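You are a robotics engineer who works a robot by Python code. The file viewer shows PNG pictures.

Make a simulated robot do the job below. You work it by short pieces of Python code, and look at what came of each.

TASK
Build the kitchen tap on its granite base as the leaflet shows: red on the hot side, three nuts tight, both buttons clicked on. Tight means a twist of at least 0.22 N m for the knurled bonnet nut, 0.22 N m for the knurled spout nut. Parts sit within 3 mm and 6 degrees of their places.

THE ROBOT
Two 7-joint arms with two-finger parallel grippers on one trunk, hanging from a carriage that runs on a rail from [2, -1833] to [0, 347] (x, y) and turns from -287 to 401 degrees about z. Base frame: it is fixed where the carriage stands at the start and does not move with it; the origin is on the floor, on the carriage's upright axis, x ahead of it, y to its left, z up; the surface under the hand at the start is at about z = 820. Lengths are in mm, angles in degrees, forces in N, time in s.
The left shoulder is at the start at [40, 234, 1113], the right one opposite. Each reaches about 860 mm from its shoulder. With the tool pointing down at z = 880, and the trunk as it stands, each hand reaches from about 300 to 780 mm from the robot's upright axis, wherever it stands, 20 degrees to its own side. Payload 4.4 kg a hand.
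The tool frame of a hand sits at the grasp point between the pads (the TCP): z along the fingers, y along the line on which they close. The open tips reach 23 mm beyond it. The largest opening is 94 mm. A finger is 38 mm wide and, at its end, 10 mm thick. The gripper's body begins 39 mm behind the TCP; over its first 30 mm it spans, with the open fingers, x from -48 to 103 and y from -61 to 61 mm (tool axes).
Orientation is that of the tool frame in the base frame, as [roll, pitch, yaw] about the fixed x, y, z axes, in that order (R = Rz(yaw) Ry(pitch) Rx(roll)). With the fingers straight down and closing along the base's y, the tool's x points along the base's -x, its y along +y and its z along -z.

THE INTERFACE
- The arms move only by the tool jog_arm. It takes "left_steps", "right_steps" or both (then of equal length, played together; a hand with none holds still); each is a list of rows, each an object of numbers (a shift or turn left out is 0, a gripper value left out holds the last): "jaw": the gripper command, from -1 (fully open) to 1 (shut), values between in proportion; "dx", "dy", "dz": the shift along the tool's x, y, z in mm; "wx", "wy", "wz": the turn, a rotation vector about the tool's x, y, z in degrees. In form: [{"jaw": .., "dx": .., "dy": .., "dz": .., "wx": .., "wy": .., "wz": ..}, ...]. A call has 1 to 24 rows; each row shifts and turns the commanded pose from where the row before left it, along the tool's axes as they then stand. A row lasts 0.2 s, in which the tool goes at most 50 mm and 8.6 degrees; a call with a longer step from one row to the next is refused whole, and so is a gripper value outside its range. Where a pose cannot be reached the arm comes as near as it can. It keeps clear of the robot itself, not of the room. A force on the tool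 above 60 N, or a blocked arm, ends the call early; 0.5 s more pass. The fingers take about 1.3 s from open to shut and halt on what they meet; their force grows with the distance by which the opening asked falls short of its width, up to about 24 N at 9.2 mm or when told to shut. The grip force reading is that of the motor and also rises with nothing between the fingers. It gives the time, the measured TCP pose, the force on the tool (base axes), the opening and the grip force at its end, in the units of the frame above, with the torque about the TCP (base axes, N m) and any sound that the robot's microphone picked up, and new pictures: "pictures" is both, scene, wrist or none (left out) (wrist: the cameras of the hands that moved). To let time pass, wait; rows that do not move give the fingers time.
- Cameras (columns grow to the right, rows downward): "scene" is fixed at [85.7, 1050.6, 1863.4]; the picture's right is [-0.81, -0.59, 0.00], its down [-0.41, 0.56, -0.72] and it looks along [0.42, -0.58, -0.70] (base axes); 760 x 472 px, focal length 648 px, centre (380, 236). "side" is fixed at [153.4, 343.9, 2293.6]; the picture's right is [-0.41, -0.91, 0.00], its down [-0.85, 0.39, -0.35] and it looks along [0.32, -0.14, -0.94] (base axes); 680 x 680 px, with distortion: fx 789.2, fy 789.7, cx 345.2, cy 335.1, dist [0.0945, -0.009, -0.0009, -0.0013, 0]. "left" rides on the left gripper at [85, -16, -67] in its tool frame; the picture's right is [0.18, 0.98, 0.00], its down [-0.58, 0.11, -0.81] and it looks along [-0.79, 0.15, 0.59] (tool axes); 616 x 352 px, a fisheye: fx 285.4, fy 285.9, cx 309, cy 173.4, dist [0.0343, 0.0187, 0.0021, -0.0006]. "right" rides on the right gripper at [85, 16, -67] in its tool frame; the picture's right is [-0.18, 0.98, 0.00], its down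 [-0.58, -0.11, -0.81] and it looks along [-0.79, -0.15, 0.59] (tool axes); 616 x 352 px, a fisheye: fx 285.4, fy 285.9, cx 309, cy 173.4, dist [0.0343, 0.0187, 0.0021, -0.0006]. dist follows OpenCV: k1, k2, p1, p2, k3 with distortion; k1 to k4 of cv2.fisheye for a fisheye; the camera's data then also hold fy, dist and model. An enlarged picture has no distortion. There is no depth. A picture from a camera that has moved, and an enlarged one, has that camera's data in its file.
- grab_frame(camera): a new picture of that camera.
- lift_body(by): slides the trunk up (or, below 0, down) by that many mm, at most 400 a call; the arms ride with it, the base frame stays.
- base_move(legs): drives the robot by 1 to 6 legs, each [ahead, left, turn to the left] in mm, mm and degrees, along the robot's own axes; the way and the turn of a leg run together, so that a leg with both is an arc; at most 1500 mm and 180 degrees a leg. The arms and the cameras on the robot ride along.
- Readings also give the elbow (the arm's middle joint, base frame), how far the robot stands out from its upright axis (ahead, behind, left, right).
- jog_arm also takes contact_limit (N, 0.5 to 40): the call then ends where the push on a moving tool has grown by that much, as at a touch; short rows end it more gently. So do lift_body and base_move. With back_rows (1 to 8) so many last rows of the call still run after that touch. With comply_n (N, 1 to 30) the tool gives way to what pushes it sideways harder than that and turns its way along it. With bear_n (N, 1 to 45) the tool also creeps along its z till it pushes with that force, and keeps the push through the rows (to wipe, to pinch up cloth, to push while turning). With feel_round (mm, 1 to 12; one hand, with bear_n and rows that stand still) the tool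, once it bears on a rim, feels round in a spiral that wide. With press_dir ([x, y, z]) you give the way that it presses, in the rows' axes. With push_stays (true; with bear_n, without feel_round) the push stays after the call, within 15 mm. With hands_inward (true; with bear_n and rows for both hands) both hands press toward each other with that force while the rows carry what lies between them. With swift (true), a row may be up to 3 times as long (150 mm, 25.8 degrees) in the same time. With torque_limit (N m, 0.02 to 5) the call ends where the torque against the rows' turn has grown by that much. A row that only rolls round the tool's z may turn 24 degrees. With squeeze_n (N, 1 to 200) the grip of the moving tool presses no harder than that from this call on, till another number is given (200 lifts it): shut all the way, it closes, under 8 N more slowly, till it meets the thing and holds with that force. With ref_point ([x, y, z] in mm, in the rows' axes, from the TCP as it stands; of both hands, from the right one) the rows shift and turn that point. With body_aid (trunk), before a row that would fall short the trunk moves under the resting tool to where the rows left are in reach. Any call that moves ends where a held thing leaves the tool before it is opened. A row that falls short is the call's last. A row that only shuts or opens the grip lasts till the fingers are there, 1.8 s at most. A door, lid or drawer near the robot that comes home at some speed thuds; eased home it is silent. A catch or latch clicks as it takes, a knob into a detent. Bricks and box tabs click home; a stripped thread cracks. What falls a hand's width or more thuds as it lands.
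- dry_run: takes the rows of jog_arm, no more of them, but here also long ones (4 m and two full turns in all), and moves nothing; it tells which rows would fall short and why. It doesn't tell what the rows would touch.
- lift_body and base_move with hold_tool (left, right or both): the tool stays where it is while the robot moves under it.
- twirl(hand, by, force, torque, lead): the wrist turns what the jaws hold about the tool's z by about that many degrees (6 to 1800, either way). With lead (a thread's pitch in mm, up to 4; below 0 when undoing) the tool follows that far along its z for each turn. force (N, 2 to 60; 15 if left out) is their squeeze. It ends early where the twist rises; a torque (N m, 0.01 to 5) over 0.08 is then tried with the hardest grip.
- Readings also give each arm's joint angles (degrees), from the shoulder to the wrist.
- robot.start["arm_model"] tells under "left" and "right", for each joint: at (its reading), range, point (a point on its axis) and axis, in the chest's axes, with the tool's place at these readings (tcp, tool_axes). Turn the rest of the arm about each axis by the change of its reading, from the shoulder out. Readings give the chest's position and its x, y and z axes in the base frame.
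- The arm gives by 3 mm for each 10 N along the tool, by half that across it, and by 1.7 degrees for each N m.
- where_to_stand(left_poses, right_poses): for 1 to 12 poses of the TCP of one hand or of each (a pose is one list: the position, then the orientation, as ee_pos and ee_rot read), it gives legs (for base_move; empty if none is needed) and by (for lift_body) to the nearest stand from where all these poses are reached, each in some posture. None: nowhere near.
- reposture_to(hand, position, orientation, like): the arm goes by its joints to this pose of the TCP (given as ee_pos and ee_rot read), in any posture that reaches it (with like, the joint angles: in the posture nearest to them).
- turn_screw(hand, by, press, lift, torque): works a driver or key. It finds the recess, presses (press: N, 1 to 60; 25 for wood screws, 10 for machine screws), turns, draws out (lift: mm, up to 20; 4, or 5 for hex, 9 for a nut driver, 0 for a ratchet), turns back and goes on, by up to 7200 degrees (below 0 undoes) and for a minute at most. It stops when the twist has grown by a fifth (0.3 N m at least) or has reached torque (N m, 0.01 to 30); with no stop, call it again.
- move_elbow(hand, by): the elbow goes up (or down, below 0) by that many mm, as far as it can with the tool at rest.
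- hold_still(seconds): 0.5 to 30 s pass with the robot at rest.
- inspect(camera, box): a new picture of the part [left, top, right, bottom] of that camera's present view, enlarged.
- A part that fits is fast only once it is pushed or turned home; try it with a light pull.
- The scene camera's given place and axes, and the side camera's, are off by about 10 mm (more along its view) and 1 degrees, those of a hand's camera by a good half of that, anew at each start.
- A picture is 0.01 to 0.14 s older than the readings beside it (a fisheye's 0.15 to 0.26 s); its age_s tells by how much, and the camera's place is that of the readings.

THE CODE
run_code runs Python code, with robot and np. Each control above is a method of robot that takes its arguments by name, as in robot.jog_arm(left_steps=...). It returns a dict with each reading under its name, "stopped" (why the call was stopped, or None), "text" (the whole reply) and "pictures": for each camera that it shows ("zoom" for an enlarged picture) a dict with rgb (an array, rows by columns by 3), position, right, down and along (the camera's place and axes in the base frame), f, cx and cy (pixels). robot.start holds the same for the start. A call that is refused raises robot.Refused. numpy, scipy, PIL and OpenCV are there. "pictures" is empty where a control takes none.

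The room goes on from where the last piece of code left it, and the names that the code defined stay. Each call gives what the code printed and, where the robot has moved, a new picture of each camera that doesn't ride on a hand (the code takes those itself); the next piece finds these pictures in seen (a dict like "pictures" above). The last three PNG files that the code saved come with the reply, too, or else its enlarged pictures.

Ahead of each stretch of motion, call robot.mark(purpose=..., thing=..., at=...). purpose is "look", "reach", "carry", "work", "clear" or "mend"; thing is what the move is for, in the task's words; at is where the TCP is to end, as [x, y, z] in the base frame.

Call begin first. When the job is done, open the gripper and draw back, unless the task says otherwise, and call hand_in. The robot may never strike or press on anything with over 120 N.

Request:
begin()

```text
The code runs in /workdir/runs/start0.
t: 0.0
left_ee_pos: [420.7, 320.3, 1155.9]
left_ee_rot: [-179.9, 0.0, -180.0]
left_force: [0.3, 0.1, -0.7]
left_wrist_torque: [0.02, -0.01, 0.0]
left_grip_width: 94.0
left_gripper_force: 0.1
left_joint angles: [102.8, 61.4, -70.6, 113.1, 109.2, -115.2, 57.2]
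left_elbow: [237.3, 548.6, 1169.4]
right_ee_pos: [587.6, -78.7, 1088.7]
right_ee_rot: [180.0, 0.0, 179.9]
right_force: [0.1, -0.3, -0.4]
right_wrist_torque: [-0.01, 0.01, -0.01]
right_grip_width: 93.7
right_gripper_force: 0.0
right_joint angles: [88.3, 16.9, -63.3, 77.7, 82.2, -115.2, 58.7]
right_elbow: [406.1, -315.9, 1116.0]
trunk travel left (down, up): [-250.0, 520.0]
robot x, y, heading: [-1.7, 1.4, 0.1]
stands out: [641.0, 94.0, 626.0, 399.0]
chest position: [-0.1, 0.1, 1113.4]
chest axes: [[1.0, 0.0, 0.0], [0.0, 1.0, 0.0], [0.0, 0.0, 1.0]]
at 0 s; pictures: scene, side
```

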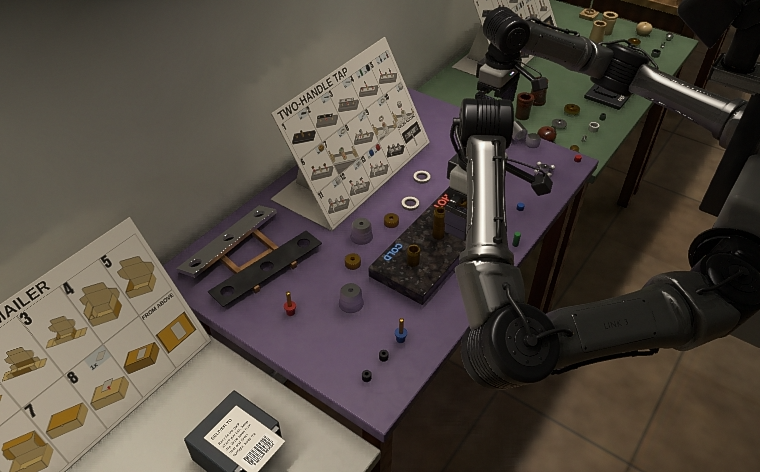

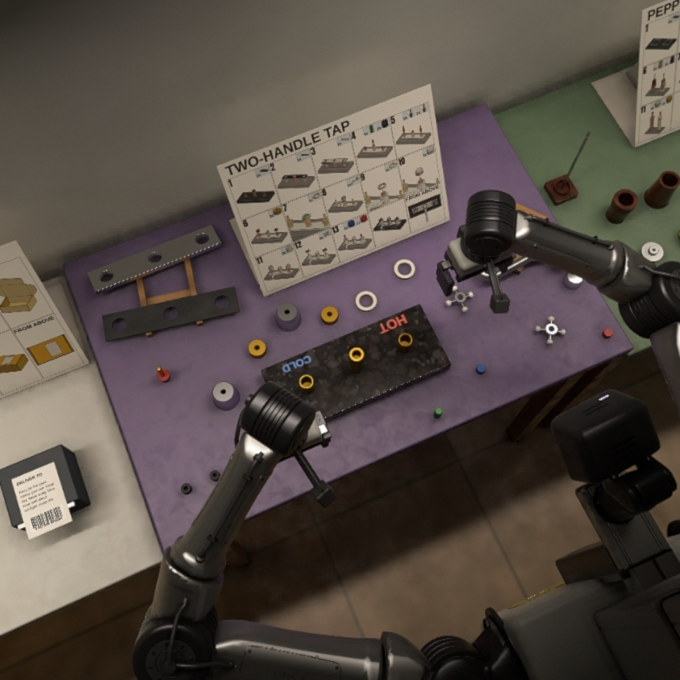

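```python
import os
print(os.getcwd()); print(robot.start.keys())
print(robot.start['arm_model'])
from PIL import Image
def save(p,name): Image.fromarray(p['rgb'] if isinstance(p,dict) else p).save(name)
r=robot.inspect(camera='side',box=[215,80,455,300]); print(r['text']); save(r['pictures']['zoom'],'a.png'); print(r['pictures']['zoom']['rgb'].shape)
r=robot.inspect(camera='scene',box=[265,30,435,230]); save(r['pictures']['zoom'],'b.png')
```

```text
/workdir/runs/start0
dict_keys(['stopped', 'text', 't', 'left_ee_pos', 'left_ee_rot', 'left_force', 'left_wrist_torque', 'left_grip_width', 'left_gripper_force', 'left_joint angles', 'left_elbow', 'right_ee_pos', 'right_ee_rot', 'right_force', 'right_wrist_torque', 'right_grip_width', 'right_gripper_force', 'right_joint angles', 'right_elbow', 'trunk travel left (down, up)', 'robot x, y, heading', 'stands out', 'chest position', 'chest axes', 'pictures', 'arm_model'])
{'left': {'at': [102.81, 61.36, -70.57, 113.15, 109.2, -115.17, 57.18], 'range': [[-66.0, 170.0], [-23.0, 147.0], [-147.0, 147.0], [2.0, 144.0], [-164.0, 164.0], [-115.0, 115.0], [-172.0, 172.0]], 'point': [[40.0, 161.4, 0.0], [40.0, 234.4, 0.0], [92.5, 333.0, 12.0], [237.9, 548.9, 55.7], [311.5, 489.4, 109.3], [420.1, 321.0, 203.4], [420.1, 321.0, 148.4]], 'axis': [[0.0, -1.0, 0.0], [-0.2218, 0.0, 0.9751], [-0.4673, -0.8777, -0.1063], [0.4939, -0.1594, -0.8548], [-0.4906, 0.7606, -0.4253], [-0.8404, -0.5419, 0.0002], [0.0001, 0.0001, 1.0]], 'slides': [False, False, False, False, False, False, False], 'tcp': [420.0, 321.0, 41.4], 'tool_axes': [[-1.0, 0.0, 0.0001], [0.0, 1.0, -0.0001], [-0.0001, -0.0001, -1.0]]}, 'right': {'at': [88.27, 16.88, -63.29, 77.69, 82.19, -115.17, 58.67], 'range': [[-66.0, 170.0], [-23.0, 147.0], [-147.0, 147.0], [2.0, 144.0], [-164.0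, 164.0], [-115.0, 115.0], [-172.0, 172.0]], 'point': [[40.0, -161.4, 0.0], [40.0, -234.3, 0.0], [147.5, -267.0, -3.2], [406.7, -316.3, 3.0], [483.1, -250.4, 43.4], [587.3, -79.2, 137.5], [587.3, -79.2, 82.5]], 'axis': [[0.0, -1.0, 0.0], [-0.0303, 0.0, -0.9995], [0.9565, -0.2903, -0.029], [-0.1034, -0.4302, 0.8968], [0.4705, 0.7732, 0.4252], [0.8542, -0.52, 0.0005], [0.0004, -0.0004, -1.0]], 'slides': [False, False, False, False, False, False, False], 'tcp': [587.4, -79.3, -24.5], 'tool_axes': [[-1.0, 0.0001, -0.0004], [0.0001, 1.0, -0.0004], [0.0004, -0.0004, -1.0]]}}
2.84 times; it has an f, cx and cy of its own
(680, 680, 3)
at 0 s; pictures: a.png, b.png
```

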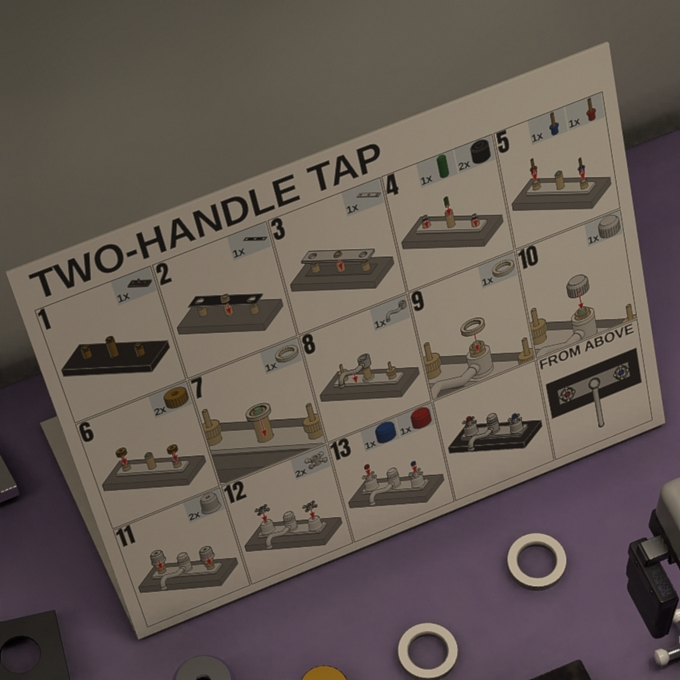

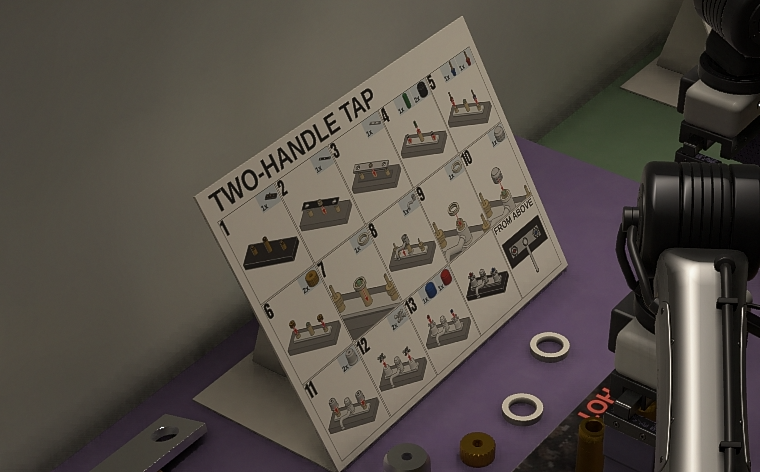

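```python
def Z(cam,box,name=None):
    r=robot.inspect(camera=cam,box=box); p=r['pictures']['zoom']
    if name: save(p,name)
    return p
Z('side',[225,135,335,245],'a.png');Z('side',[325,100,435,210],'b.png');Z('side',[245,195,355,305],'c.png')
```

```text
at 0 s; pictures: a.png, b.png, c.png
```

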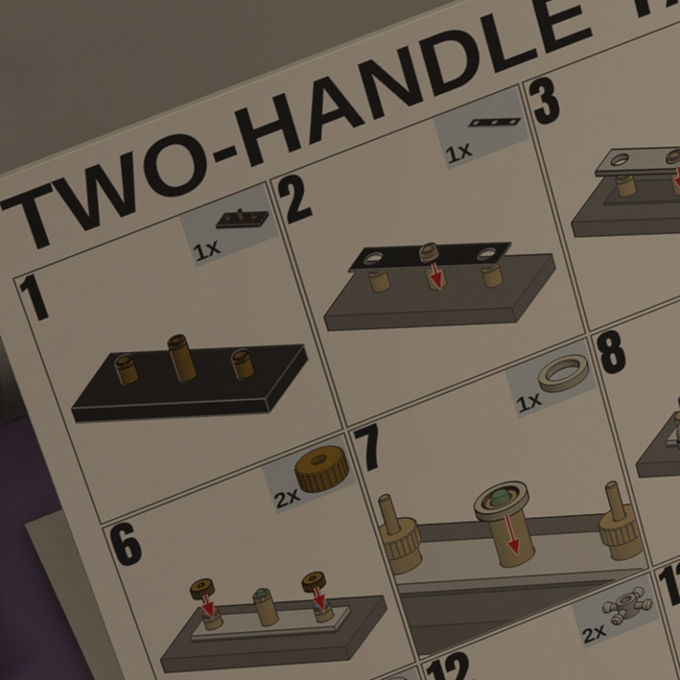

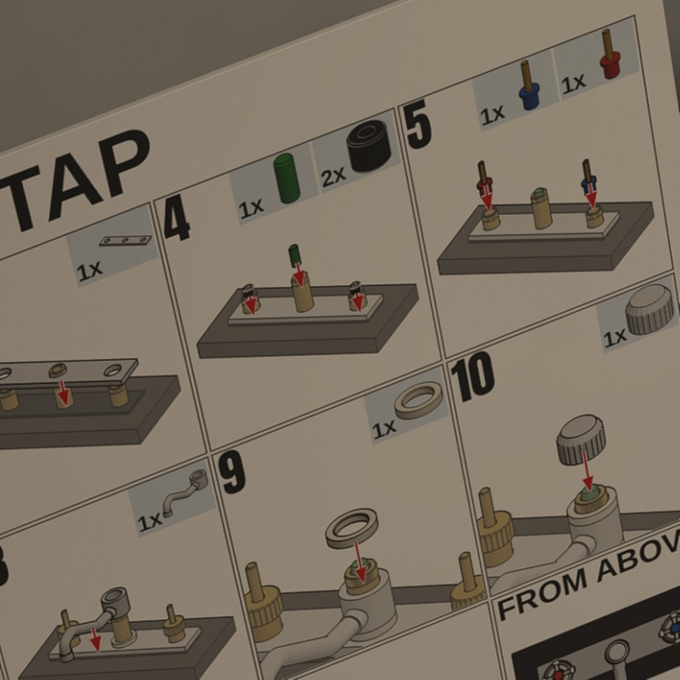

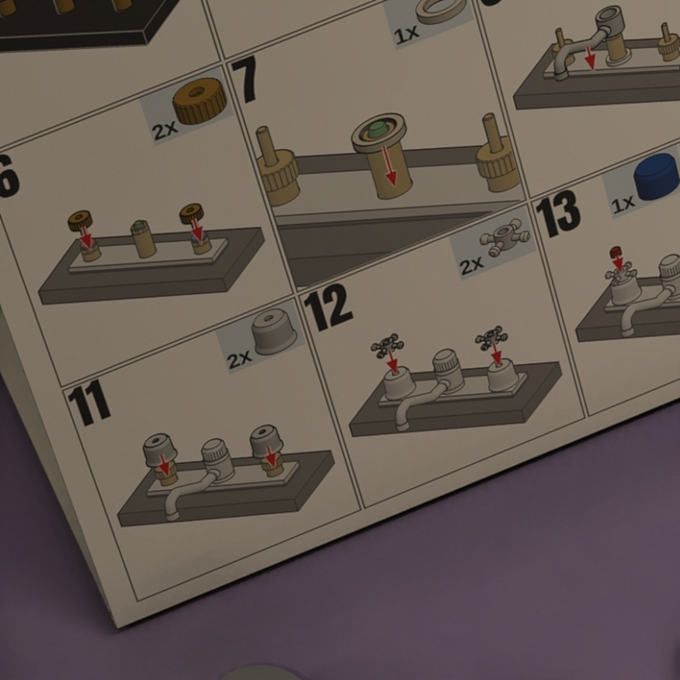

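```python
Z('side',[340,155,450,265],'a.png')
save(robot.grab_frame(camera='left')['pictures']['left'],'b.png')
save(robot.grab_frame(camera='right')['pictures']['right'],'c.png')
```

```text
at 0 s; pictures: a.png, b.png, c.png
```

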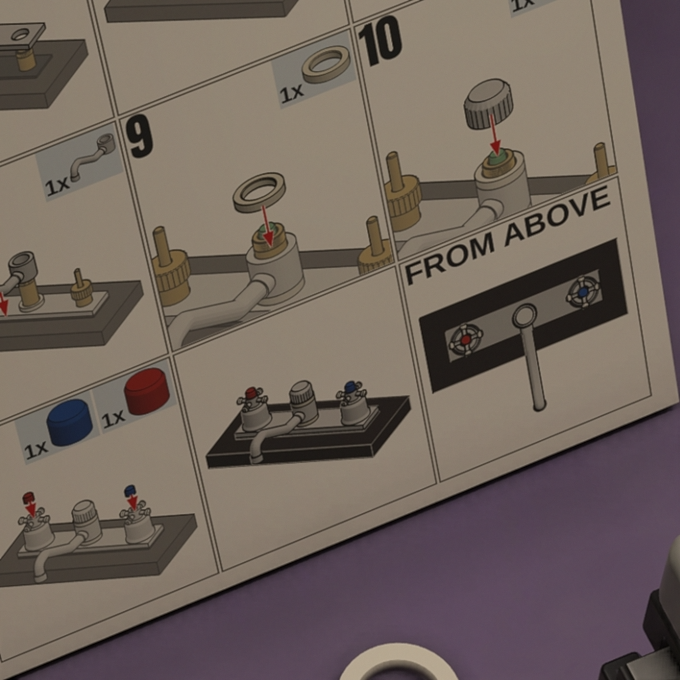

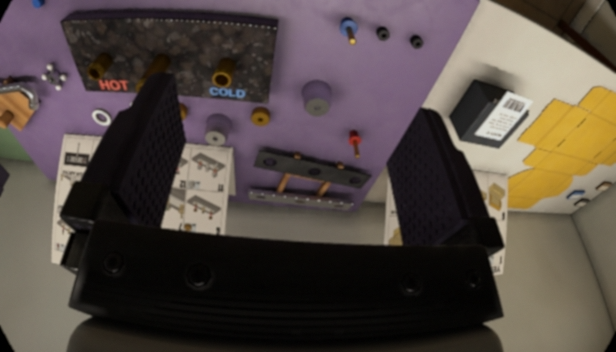

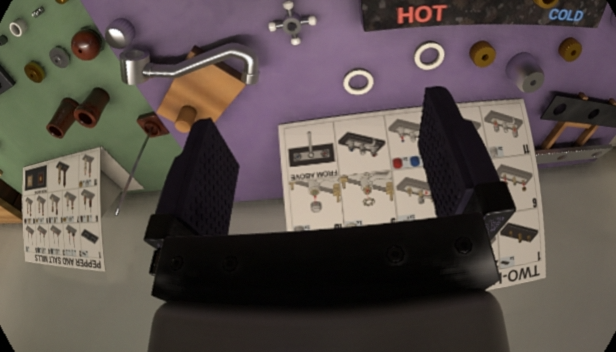

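```python
Z('side',[75,210,255,390],'a.png');Z('side',[245,250,465,470],'b.png');Z('side',[430,180,640,390],'c.png')
```

```text
at 0 s; pictures: a.png, b.png, c.png
```

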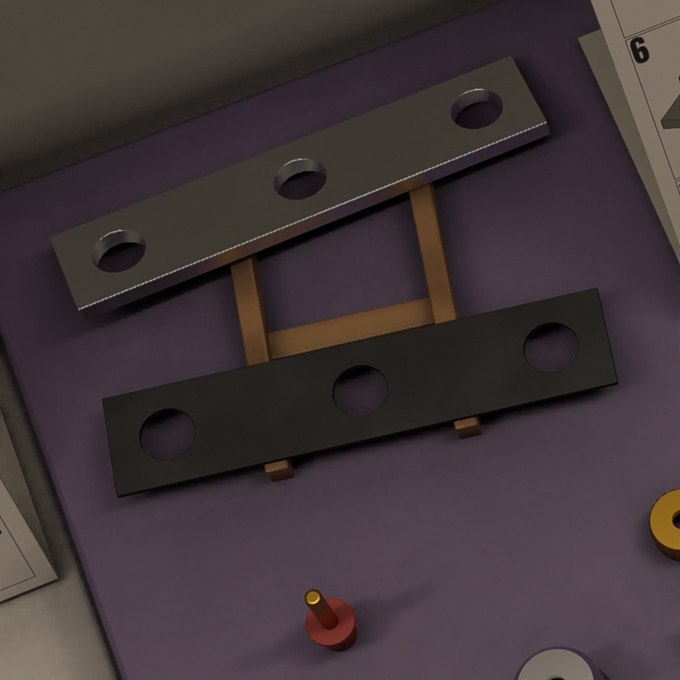

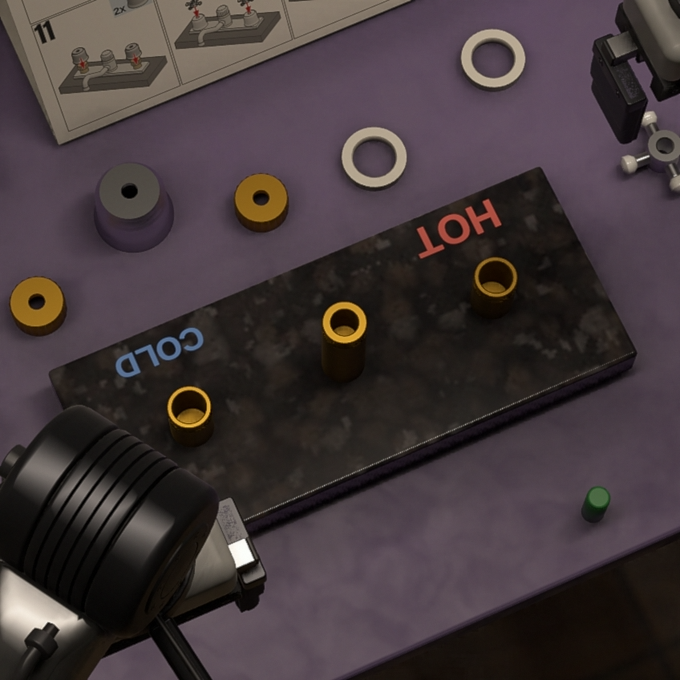

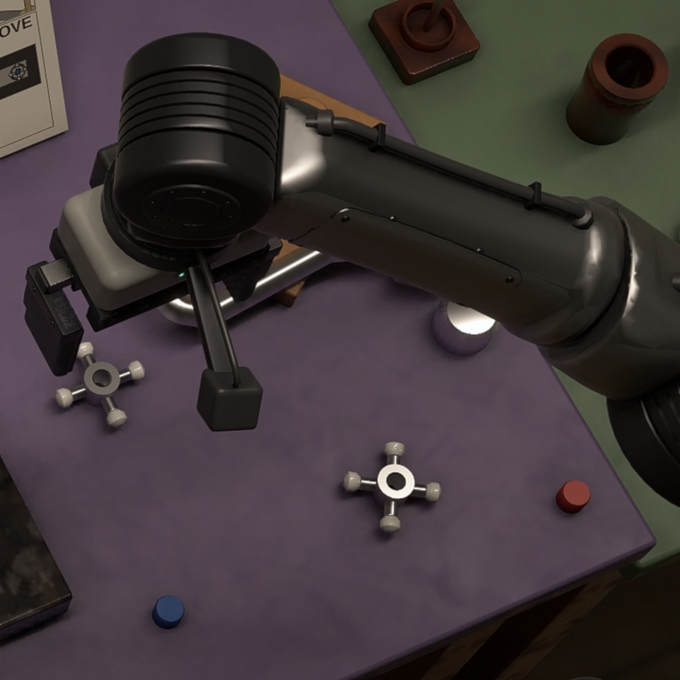

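```python
Z('scene',[165,190,345,320],'a.png');Z('scene',[325,185,485,305],'b.png');Z('scene',[460,100,610,260],'c.png')
```

```text
at 0 s; pictures: a.png, b.png, c.png
```

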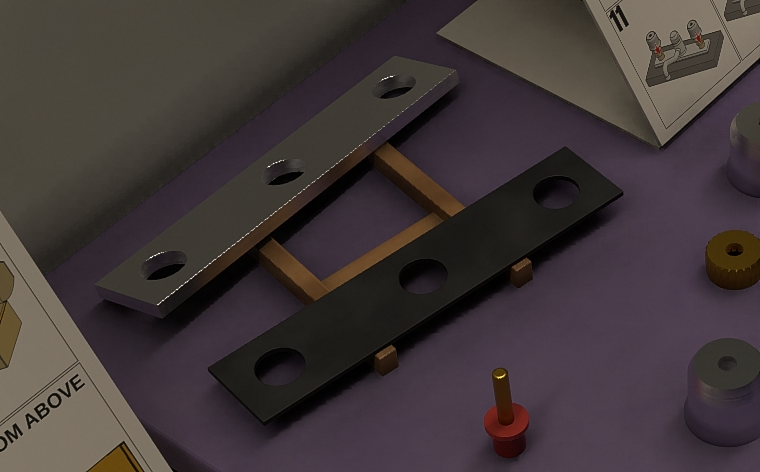

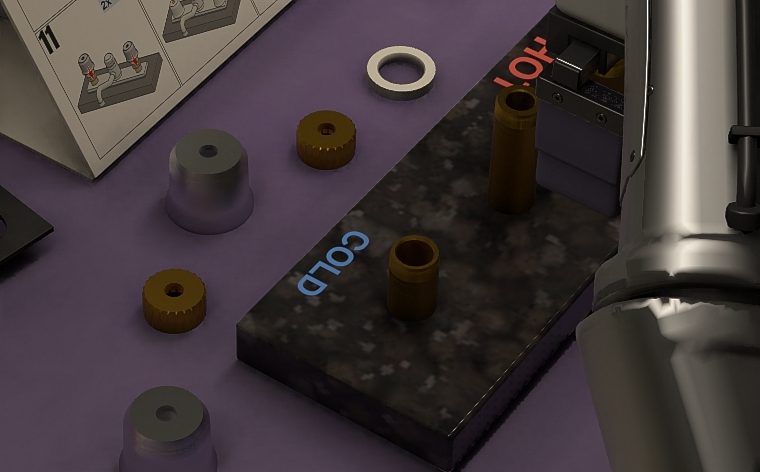

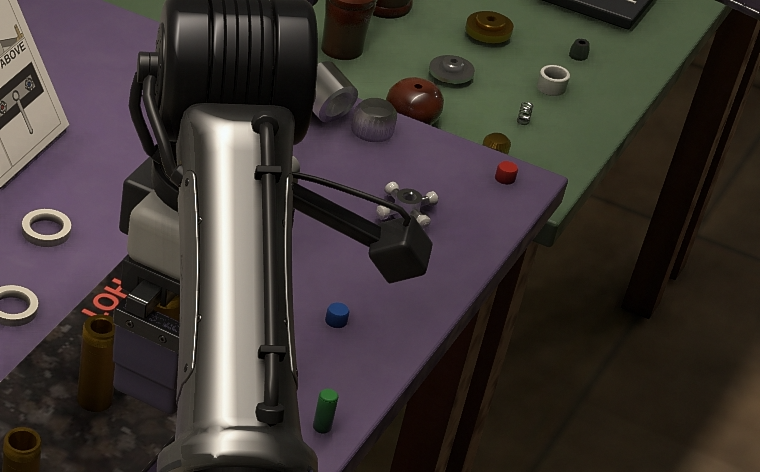

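```python
Z('right',[90,0,290,150],'a.png');Z('left',[230,0,450,220],'b.png');Z('left',[0,0,200,150],'c.png')
```

```text
at 0 s; pictures: a.png, b.png, c.png
```

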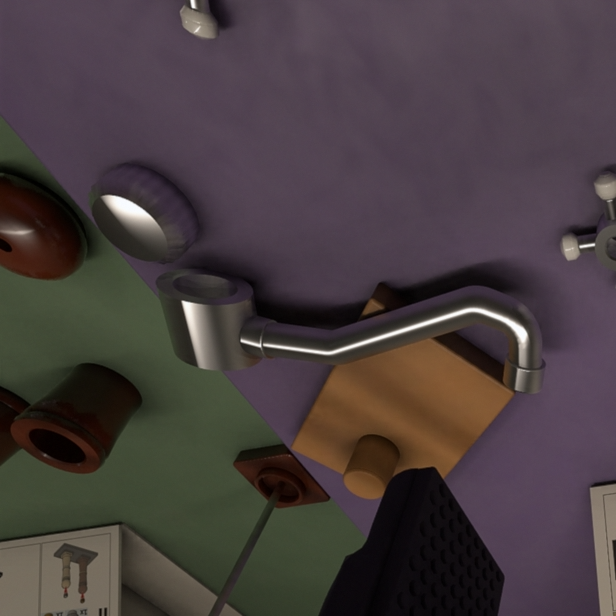

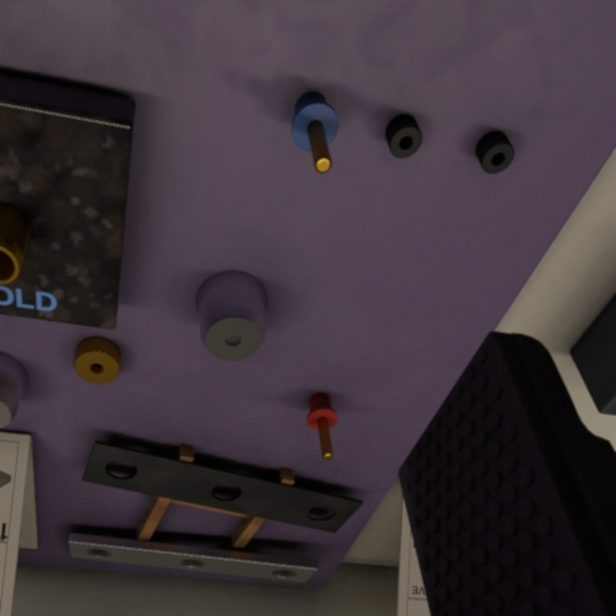

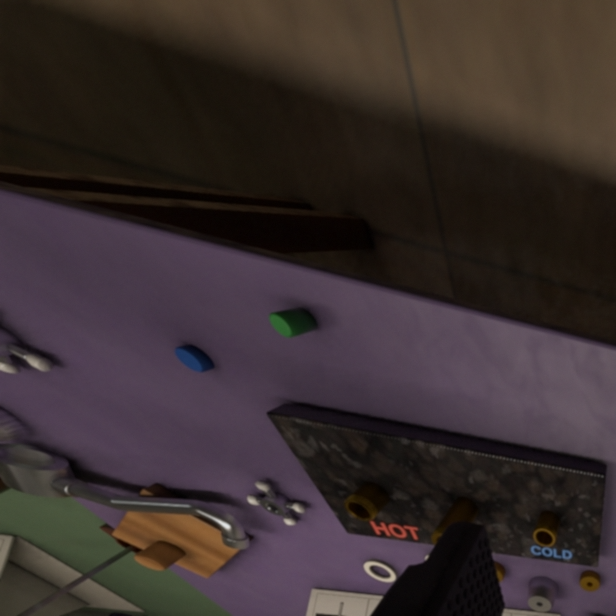

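```python
import time, cv2
from scipy.spatial.transform import Rotation as Rot
from scipy.optimize import least_squares
np.set_printoptions(precision=2,suppress=True,linewidth=160)
P0={c:robot.grab_frame(camera=c)['pictures'][c] for c in ['scene','side','left','right']}
for c,p in P0.items(): print(c,{k:v for k,v in p.items() if k!='rgb'})
z=Z('left',[230,0,450,220]); print({k:v for k,v in z.items() if k!='rgb'})
z=Z('side',[245,250,465,470]); print({k:v for k,v in z.items() if k!='rgb'})
```

```text
scene {'position': array([  85.7, 1050.6, 1863.4]), 'right': array([-0.81, -0.59,  0.  ]), 'down': array([-0.41,  0.56, -0.72]), 'along': array([ 0.42, -0.58, -0.7 ]), 'f': 648.4, 'cx': 380.0, 'cy': 236.0, 'age_s': 0.077}
side {'position': array([ 153.4,  343.9, 2293.6]), 'right': array([-0.41, -0.91,  0.  ]), 'down': array([-0.85,  0.39, -0.35]), 'along': array([ 0.32, -0.14, -0.94]), 'f': 789.2, 'cx': 345.2, 'cy': 335.1, 'fy': 789.7, 'dist': array([ 0.09, -0.01, -0.  , -0.  ,  0.  ]), 'model': 'radial', 'age_s': 0.088}
left {'position': array([ 335.5,  304.8, 1221.8]), 'right': array([-0.18,  0.98,  0.  ]), 'down': array([0.58, 0.11, 0.81]), 'along': array([ 0.79,  0.15, -0.59]), 'f': 285.4, 'cx': 309.0, 'cy': 173.4, 'fy': 285.9, 'dist': array([ 0.03,  0.02,  0.  , -0.  ]), 'model': 'fisheye', 'age_s': 0.247}
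right {'position': array([ 502.3,  -62.9, 1155.1]), 'right': array([0.18, 0.98, 0.  ]), 'down': array([ 0.58, -0.11,  0.81]), 'along': array([ 0.79, -0.15, -0.59]), 'f': 285.4, 'cx': 309.0, 'cy': 173.4, 'fy': 285.9, 'dist': array([ 0.03,  0.02,  0.  , -0.  ]), 'model': 'fisheye', 'age_s': 0.223}
{'position': array([ 335.5,  304.8, 1221.8]), 'right': array([-0.18,  0.98,  0.  ]), 'down': array([0.58, 0.11, 0.81]), 'along': array([ 0.79,  0.15, -0.59]), 'f': 668.7, 'cx': 212.8, 'cy': 495.9, 'age_s': 0.247}
{'position': array([ 153.4,  343.9, 2293.6]), 'right': array([-0.41, -0.91,  0.  ]), 'down': array([-0.85,  0.39, -0.35]), 'along': array([ 0.32, -0.14, -0.94]), 'f': 2444.2, 'cx': 309.6, 'cy': 263.2, 'age_s': 0.088}
at 0 s; pictures: 023_zoom.png, 024_zoom.png
```

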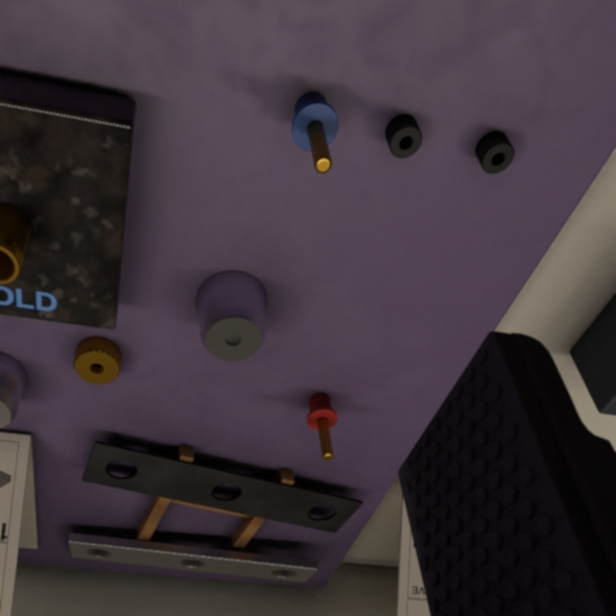

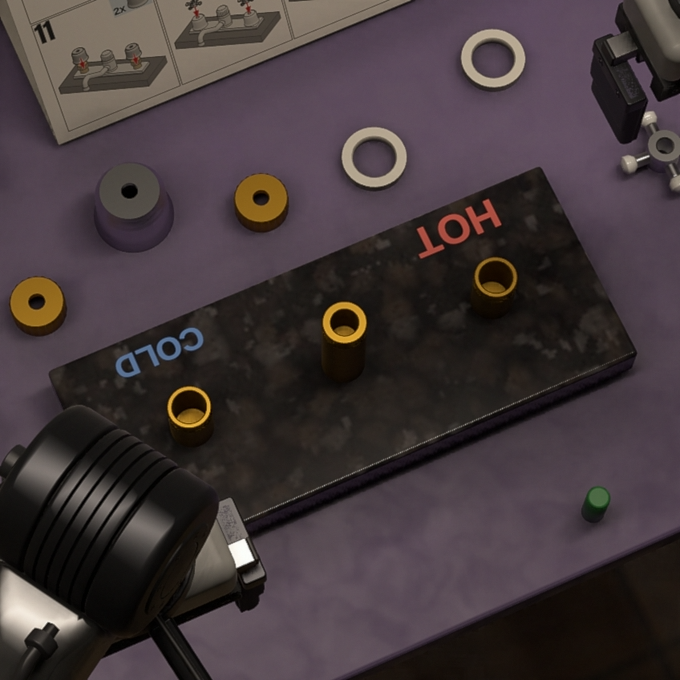

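```python
import pickle
from PIL import ImageDraw
np.set_printoptions(precision=2,suppress=True,linewidth=170)
ST={}
def upd(r):
    for k,v in r.items():
        if k not in('pictures','text'): ST[k]=v
    return r
upd(robot.start)
def Rm(e): return Rot.from_euler('xyz',e,degrees=True).as_matrix()
def pose(h): return np.array(ST[h+'_ee_pos'],float),Rm(ST[h+'_ee_rot'])
CORR={c:np.zeros(6) for c in ['scene','side','left','right']}  # t (cam axes, mm), rotvec deg (cam axes)
def campose(p,corr=None):
    c=(CORR if corr is None else corr)[p['cam']]
    R=np.array([p['right'],p['down'],p['along']],float).T
    u,_,vt=np.linalg.svd(R); R=u@vt
    return np.array(p['position'])+R@c[:3], R@Rot.from_rotvec(np.radians(c[3:])).as_matrix()
def proj(p,X,corr=None):
    o,R=campose(p,corr); X=np.asarray(X,float); s=X.shape[:-1]
    Y=(X.reshape(-1,3)-o)@R
    m=p.get('model'); fy=p.get('fy',p['f'])
    if m=='fisheye':
        r=np.hypot(Y[:,0],Y[:,1])+1e-12; th=np.arctan2(r,Y[:,2]); k=p['dist']
        td=th*(1+k[0]*th**2+k[1]*th**4+k[2]*th**6+k[3]*th**8); x=Y[:,0]/r*td; y=Y[:,1]/r*td
    else:
        x=Y[:,0]/Y[:,2]; y=Y[:,1]/Y[:,2]
        if m=='radial':
            k=p['dist']; r2=x*x+y*y; g=1+k[0]*r2+k[1]*r2**2+k[4]*r2**3
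            x,y=x*g+2*k[2]*x*y+k[3]*(r2+2*x*x), y*g+k[2]*(r2+2*y*y)+2*k[3]*x*y
    return np.stack([p['f']*x+p['cx'],fy*y+p['cy']],-1).reshape(s+(2,))
def ray(p,uv,corr=None):
    o,R=campose(p,corr); uv=np.asarray(uv,float); s=uv.shape[:-1]; uv=uv.reshape(-1,2)
    m=p.get('model'); fy=p.get('fy',p['f'])
    K=np.array([[p['f'],0,p['cx']],[0,fy,p['cy']],[0,0,1]])
    if m=='fisheye':
        x=(uv[:,0]-p['cx'])/p['f']; y=(uv[:,1]-p['cy'])/fy; td=np.hypot(x,y)+1e-12; th=td.copy(); k=p['dist']
        for i in range(30): th=td/(1+k[0]*th**2+k[1]*th**4+k[2]*th**6+k[3]*th**8)
        d=np.stack([np.sin(th)*x/td,np.sin(th)*y/td,np.cos(th)],-1)
    else:
        xy=cv2.undistortPoints(uv.reshape(-1,1,2),K,np.array(p['dist'],float) if m=='radial' else None).reshape(-1,2)
        d=np.c_[xy,np.ones(len(xy))]; d/=np.linalg.norm(d,axis=1,keepdims=True)
    return o,(d@R.T).reshape(s+(3,))
def onz(p,uv,z,corr=None):
    o,d=ray(p,uv,corr); return o+d*((z-o[2])/d[...,2])[...,None]
def tri(obs):
    A=np.zeros((3,3));b=np.zeros(3);L=[]
    for p,uv in obs:
        o,d=ray(p,uv); M=np.eye(3)-np.outer(d,d); A+=M;b+=M@o;L.append((o,M))
    X=np.linalg.solve(A,b); return X,np.array([np.linalg.norm(M@(X-o)) for o,M in L])
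def G(cam):
    r=robot.grab_frame(camera=cam); p=dict(r['pictures'][cam]); p['cam']=cam
    if cam in('left','right'): p['tool']=pose(cam)
    return p
def Z(cam,box,name=None):
    r=robot.inspect(camera=cam,box=[int(round(b)) for b in box]); p=dict(r['pictures']['zoom']); p['cam']=cam
    if cam in('left','right'): p['tool']=pose(cam)
    if name: save(p,name)
    return p
for c in P0: P0[c]=dict(P0[c]); P0[c]['cam']=c
print(repr(P0['side']['dist']*1e3),P0['left']['right']*1e3)
sA=Z('side',[75,210,255,390]);sB=Z('side',[245,250,465,470]);sC=Z('side',[430,180,640,390])
cA=Z('scene',[165,190,345,320]);cB=Z('scene',[325,185,485,305]);cC=Z('scene',[460,100,610,260])
rA=Z('right',[90,0,290,150]);lB=Z('left',[230,0,450,220]);lC=Z('left',[0,0,200,150])
rB=Z('right',[320,0,616,170],'a.png'); lD=Z('left',[50,0,290,150],'b.png'); lE=Z('left',[240,125,385,225],'c.png')
print(tri([(sA,(313,597)),(cA,(500,372)),(lB,(328,455))]))
print(tri([(sB,(189,407)),(cB,(413,252))]))
print(tri([(sB,(37,301)),(cB,(174,289)),(lB,(97,368))]))
```

```text
array([94.5, -9. , -0.9, -1.3,  0. ]) [-184.3  982.9    0.5]
(array([720.89, 471.41, 884.12]), array([6.9 , 9.36, 3.36]))
(array([579.19, 235.87, 901.82]), array([8.46, 8.46]))
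(array([701.32, 286.84, 840.12]), array([8.16, 9.59, 3.97]))
at 0 s; pictures: a.png, b.png, c.png
```

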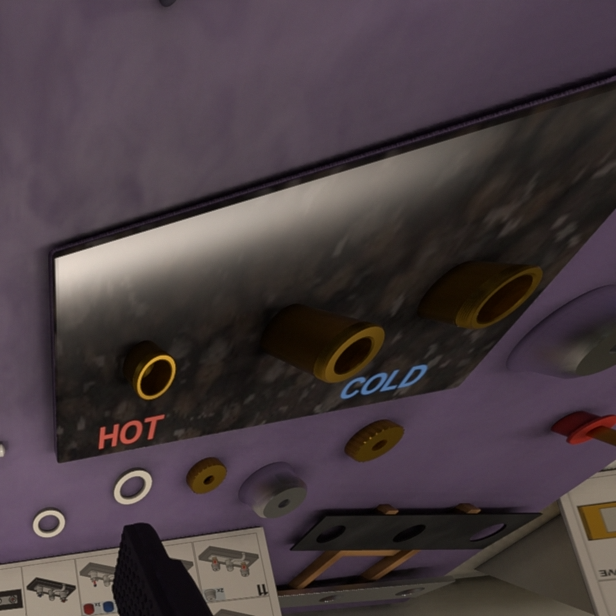

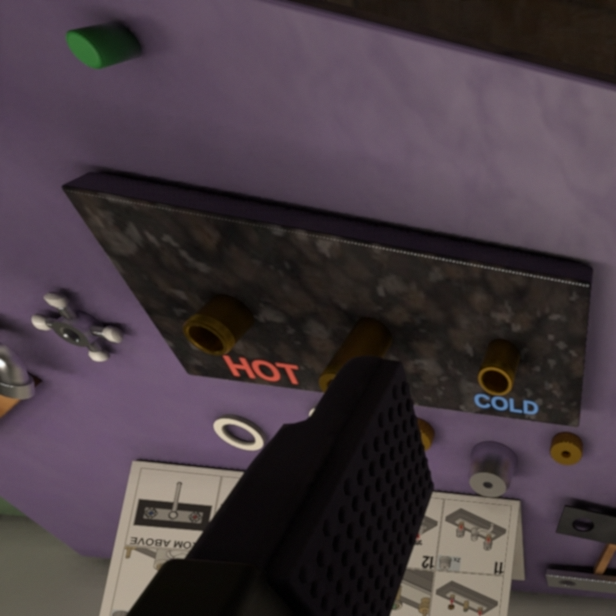

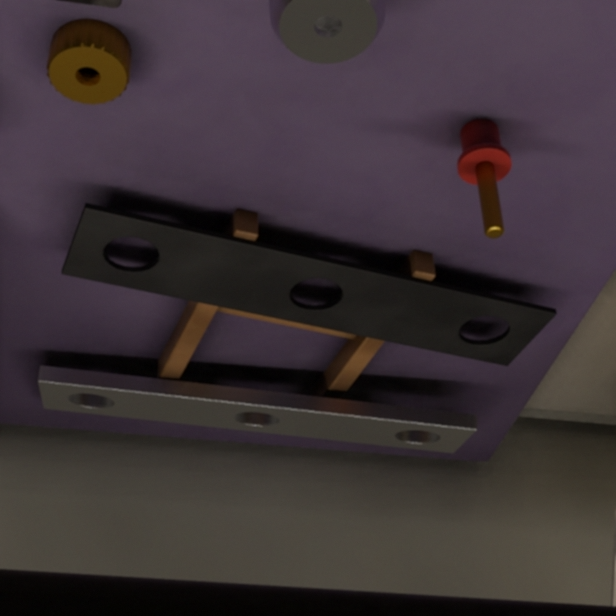

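```python
OBS=[]
def add(p,d,sig=1.0):
    for k,uv in d.items(): OBS.append((k,p,np.array(uv,float),sig))
add(sA,dict(g_fl=(103,399),g_fr=(598,289),g_nr=(618,383),g_nl=(118,496),gh_l=(166,433),gh_m=(360,390),gh_r=(551,347),p_fl=(51,239),p_fr=(514,57),p_nr=(548,122),p_nl=(79,309),ph_l=(119,250),ph_m=(300,178),ph_r=(477,108),red=(313,597)))
add(cA,dict(g_fl=(208,369),g_fr=(566,147),g_nr=(623,194),g_nl=(264,422),gh_l=(279,366),gh_m=(423,275),gh_r=(556,191),p_fl=(95,286),p_fr=(397,56),p_nr=(457,70),p_nl=(158,304),ph_l=(164,265),ph_m=(284,172),ph_r=(394,86),red=(500,372)))
add(lE,dict(g_nl=(555,311),g_fl=(509,364),g_fr=(63,272),g_nr=(86,205),gh_l=(484,329),gh_m=(316,294),gh_r=(131,254),p_nr=(39,378),p_fr=(43,407),p_fl=(453,451),p_nl=(476,429),ph_r=(92,401),ph_m=(257,419),ph_l=(418,437),red=(494,231)))
add(sB,dict(cold=(189,407),mid=(344,322),hot=(495,276),nutA=(37,301),nutB=(261,197),bellB=(129,190),ring1=(374,156),ring2=(492,58),b_fl=(50,373),b_fr=(541,167),b_nr=(636,353),green=(598,497)))
add(cB,dict(cold=(413,252),mid=(515,100),nutA=(174,289),nutB=(326,128),bellB=(208,151),bellA=(165,413),ring1=(401,66),b_fl=(237,324),b_nl=(452,436)))
add(rB,dict(hot=(155,376),mid=(355,354),cold=(508,295),nutB=(208,480),nutA=(378,444),bellB=(284,502),ring1=(133,487),ring2=(49,523),b_nr=(55,257),b_fr=(59,461),b_fl=(460,388)))
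add(lD,dict(hot=(204,338),cold=(496,379),green=(88,47),b_nr=(66,188),b_nl=(590,286),b_fl=(579,421),b_fr=(190,373),nutA=(567,453),bellB=(488,485),ring2=(238,433)))
add(lB,dict(bellA=(233,341),nutA=(97,368)))
add(cC,dict(green=(328,395),bbtn=(337,309),rbtn=(507,167),hB=(408,196),ring2=(46,224)))
add(sC,dict(bbtn=(169,610),rbtn=(574,494),hB=(396,481),hA=(102,378)))
add(lD,dict(hA=(70,335)))
PRI={'scene':[7,7,12,.8,.8,.8],'side':[7,7,12,.8,.8,.8],'left':[3,3,4,.5,.5,.5],'right':[3,3,4,.5,.5,.5]}
PT={}
def BA(verbose=True):
    names=sorted({o[0] for o in OBS}); names=[n for n in names if sum(o[0]==n for o in OBS)>=2]
    obs=[o for o in OBS if o[0] in names]; cams=list(CORR)
    X0=[tri([(o[1],o[2]) for o in obs if o[0]==n])[0] for n in names]
    groups={}
    for o in obs: groups.setdefault(id(o[1]),[]).append(o)
    def res(x):
        corr={c:x[6*i:6*i+6] for i,c in enumerate(cams)}; X=x[24:].reshape(-1,3)
        r=[]
        for g in groups.values():
            r.append(((proj(g[0][1],X[[names.index(o[0]) for o in g]],corr)-np.array([o[2] for o in g]))/np.array([[o[3]] for o in g])).ravel())
        r+=[corr[c]/np.array(PRI[c]) for c in cams]
        return np.concatenate(r)
    s=least_squares(res,np.r_[np.concatenate([CORR[c] for c in cams]),np.ravel(X0)],loss='soft_l1',f_scale=2)
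    for i,c in enumerate(cams): CORR[c]=s.x[6*i:6*i+6]
    cov=np.linalg.inv(s.jac.T@s.jac); sd=np.sqrt(np.diag(cov))
    for i,n in enumerate(names):
        PT[n]=s.x[24+3*i:27+3*i]
        if verbose: print(n,PT[n],sd[24+3*i:27+3*i],[round(float(np.linalg.norm(proj(o[1],PT[n])-o[2])),1) for o in obs if o[0]==n])
    for i,c in enumerate(cams): print(c,CORR[c],sd[6*i:6*i+6])
BA()
```

```text
b_fl [649.09 305.91 849.78] [4.84 3.52 4.86] [0.5, 0.1, 3.4, 4.7]
b_fr [651.1  -30.88 848.21] [4.97 3.63 5.21] [1.0, 0.6, 0.6]
b_nl [512.09 304.87 851.51] [4.42 3.38 4.82] [1.4, 2.8]
b_nr [515.62 -31.21 847.73] [4.44 3.43 4.97] [1.5, 1.1, 0.2]
bbtn [487.66 -84.7  830.81] [4.57 3.79 5.54] [0.5, 0.4]
bellA [636.25 385.82 860.85] [4.83 3.67 4.79] [1.0, 1.4]
bellB [737.28 215.45 860.43] [5.17 3.52 4.88] [0.7, 0.5, 0.8, 0.7]
cold [580.88 238.97 890.76] [4.45 3.22 4.43] [1.0, 1.2, 0.8, 1.2]
g_fl [884.46 548.18 838.27] [6.25 4.82 5.66] [1.0, 0.2, 1.0]
g_fr [838.33 289.2  838.55] [5.79 3.91 5.34] [0.6, 0.3, 0.5]
g_nl [830.46 556.92 837.6 ] [5.96 4.72 5.51] [0.8, 0.6, 0.6]
g_nr [784.64 298.6  836.98] [5.51 3.79 5.22] [0.2, 1.2, 0.9]
gh_l [853.09 523.23 838.18] [6.04 4.63 5.53] [0.7, 0.7, 0.6]
gh_m [834.65 423.03 839.26] [5.83 4.22 5.37] [0.4, 0.3, 0.4]
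gh_r [817.09 323.14 839.1 ] [5.68 3.91 5.28] [0.6, 0.4, 0.5]
green [439.88  31.99 852.55] [4.25 3.39 4.94] [1.3, 1.1, 0.6]
hA [ 634.85 -112.66  840.81] [5.04 3.96 5.43] [0.4, 0.4]
hB [ 503.66 -245.85  836.56] [4.91 4.58 6.08] [0.1, 0.1]
hot [582.3   35.14 890.63] [4.5  3.25 4.59] [2.0, 0.5, 1.0]
mid [582.66 138.07 925.18] [4.36 3.11 4.22] [1.4, 1.6, 0.3]
nutA [701.33 295.06 835.42] [5.09 3.61 5.01] [0.4, 0.7, 0.9, 1.2, 0.7]
nutB [709.19 137.62 835.25] [5.12 3.5  5.05] [0.6, 0.5, 0.7]
p_fl [981.9  544.45 842.45] [6.84 5.06 5.94] [0.7, 0.6, 0.5]
p_fr [991.89 281.16 828.59] [6.79 4.37 5.9 ] [0.7, 0.5, 0.6]
p_nl [928.37 540.73 857.71] [6.45 4.87 5.66] [0.5, 0.5, 0.5]
p_nr [939.8 278.6 841.1] [6.41 4.18 5.64] [0.6, 0.7, 1.3]
ph_l [956.55 512.68 849.4 ] [6.62 4.85 5.77] [0.5, 0.5, 0.4]
ph_m [961.17 411.75 843.22] [6.58 4.53 5.74] [0.5, 0.6, 0.4]
ph_r [965.31 310.68 837.75] [6.59 4.32 5.75] [0.5, 0.2, 0.6]
rbtn [ 454.01 -342.64  830.35] [5.03 5.21 6.55] [0.2, 0.2]
red [719.32 478.31 882.67] [5.19 4.07 4.81] [0.7, 0.2, 0.5]
ring1 [708.45  58.52 827.91] [5.19 3.59 5.23] [0.4, 0.2, 0.7]
ring2 [741.14 -42.06 826.13] [5.5  3.92 5.55] [1.2, 0.2, 1.7, 0.2]
scene [ 2.53  4.03 -0.39 -0.35  0.04 -0.11] [5.1  5.08 8.15 0.24 0.24 0.32]
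side [ 2.4  -0.36  8.4   0.15 -0.46 -0.42] [5.14 5.26 7.76 0.25 0.24 0.29]
left [2.66 0.27 9.95 0.12 0.77 0.66] [2.62 2.29 4.18 0.29 0.28 0.27]
right [-3.3   1.51 -6.13  0.1  -0.36 -0.25] [3.08 2.55 4.57 0.33 0.34 0.31]
at 0 s; pictures: none, as the robot has not moved
```

```python
AM=robot.start['arm_model']
def fk(h,q):
    m=AM[h]; R=np.eye(3); t=np.zeros(3); pts=[]
    for i in range(7):
        a=np.array(m['axis'][i]);a=a/np.linalg.norm(a); p=np.array(m['point'][i])
        pts.append(R@p+t)
        Ri=Rot.from_rotvec(a*np.radians(q[i]-m['at'][i])).as_matrix()
        t=t+R@(p-Ri@p); R=R@Ri
    return R@np.array(m['tcp'])+t, R@np.array(m['tool_axes']).T, np.array(pts)
for q4 in [2,10,20,30,40,60,90,113,144]:
    q=list(AM['left']['at']); q[3]=q4; _,_,pts=fk('left',q); print(q4,np.linalg.norm(pts[5]-pts[1]))
def Rdown(yaw=0,tilt=0,tdir=0):
    # yaw 0: tool x along -X (camera toward robot), closing along Y. tilt: fingers lean toward azimuth tdir
    R=Rot.from_euler('z',yaw,degrees=True).as_matrix()@np.diag([-1.,1,-1])
    ax=np.array([np.sin(np.radians(tdir)),-np.cos(np.radians(tdir)),0])
    return Rot.from_rotvec(ax*np.radians(tilt)).as_matrix()@R
def eul(R): return list(Rot.from_matrix(R).as_euler('xyz',degrees=True))
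print(Rdown(0,10,0))
for yaw in (90,-90):
  for tilt in (-15,-5,0,5,10,15,20,30):
    r=robot.where_to_stand(left_poses=[[961,412,850]+eul(Rdown(yaw,tilt,0))]); print(yaw,tilt,r['text'])
for yaw in (80,-100):
    r=robot.where_to_stand(left_poses=[[835,423,850]+eul(Rdown(yaw,0,0))]); print(yaw,r['text'])
```

```text
2 700.9477596266395
10 702.7664654762351
20 700.2488204226779
30 692.42787493186
40 679.3640473402446
60 637.9517807855981
90 540.3180322317495
113 440.4253811087065
144 279.7265898289363
[[-0.98  0.    0.17]
 [ 0.    1.    0.  ]
 [-0.17  0.   -0.98]]
90 -15 legs: None
by: None
90 -5 legs: None
by: None
90 0 legs: None
by: None
90 5 legs: None
by: None
90 10 legs: None
by: None
90 15 legs: None
by: None
90 20 legs: None
by: None
90 30 legs: [[-0.3, 226.1, 0.0], [0.0, 0.0, -60.0]]
by: -100.0
-90 -15 legs: None
by: None
-90 -5 legs: None
by: None
-90 0 legs: None
by: None
-90 5 legs: None
by: None
-90 10 legs: None
by: None
-90 15 legs: None
by: None
-90 20 legs: None
by: None
-90 30 legs: [[-0.3, 226.1, 0.0], [0.0, 0.0, -60.0]]
by: -100.0
80 legs: [[-0.3, 301.1, 0.0], [0.0, 0.0, -60.0]]
by: -100.0
-100 legs: [[-0.3, 301.1, 0.0], [0.0, 0.0, -60.0]]
by: -100.0
at 0 s; pictures: scene, side
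```

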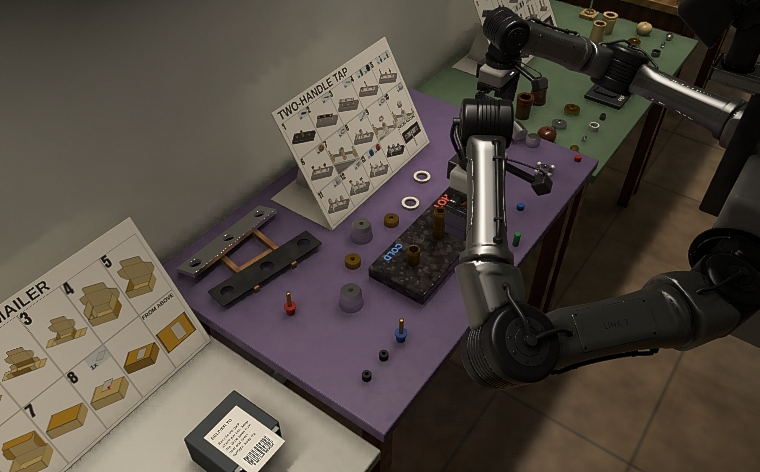

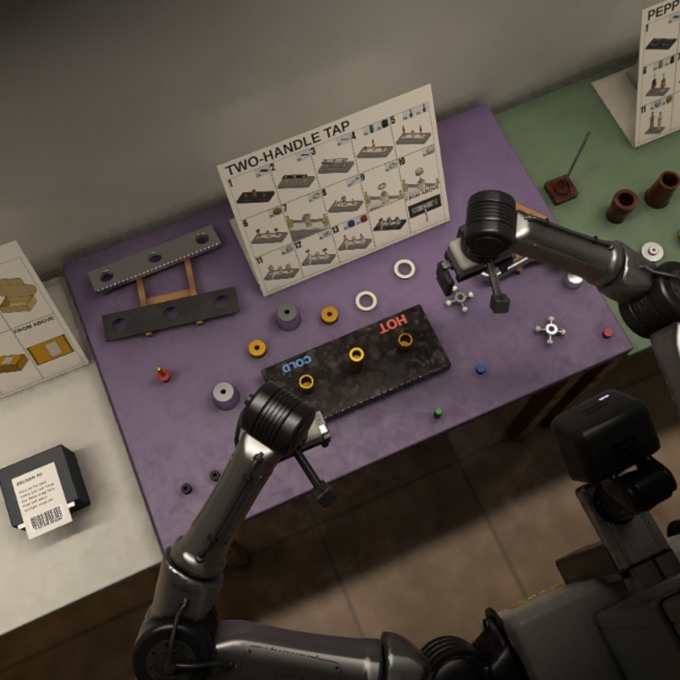

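```python
def shot(cam,X,half,name=None):
    # zoom around a 3D point, half size in mm
    X=np.asarray(X,float)
    p=G(cam) if cam in('left','right') else P0[cam]
    o,R=campose(p); c=proj(p,X); H,W=p['rgb'].shape[:2]
    hp=half*p['f']/np.linalg.norm(X-o)
    hx=hp*(W/H if cam=='scene' else 1)
    b=[max(0,c[0]-hx),max(0,c[1]-hp),min(W,c[0]+hx),min(H,c[1]+hp)]
    return Z(cam,b,name)
def bright(p,g=0.6):
    a=p['rgb'] if isinstance(p,dict) else p
    return (255*(a/255.)**g).astype(np.uint8)
def sheet(ps,name,g=0.7,cols=None):
    ims=[bright(p,g) for p in ps]; H=max(i.shape[0] for i in ims); W=max(i.shape[1] for i in ims)
    cols=cols or len(ims); rows=(len(ims)+cols-1)//cols
    S=np.zeros((H*rows,W*cols,3),np.uint8)
    for k,i in enumerate(ims): S[H*(k//cols):H*(k//cols)+i.shape[0],W*(k%cols):W*(k%cols)+i.shape[1]]=i
    Image.fromarray(S).save(name)
a=shot('scene',[940,470,835],70); b=shot('scene',[950,350,835],70)
sheet([a,b],'a.png',0.55)
a2=shot('side',[930,470,835],105); b2=shot('side',[930,350,835],105)
sheet([a2,b2],'b.png',0.55)
a3=Z('left',[245,170,310,215]); b3=Z('left',[300,170,365,215])
sheet([a3,b3],'c.png',0.55)
```

```text
at 0 s; pictures: a.png, b.png, c.png
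```

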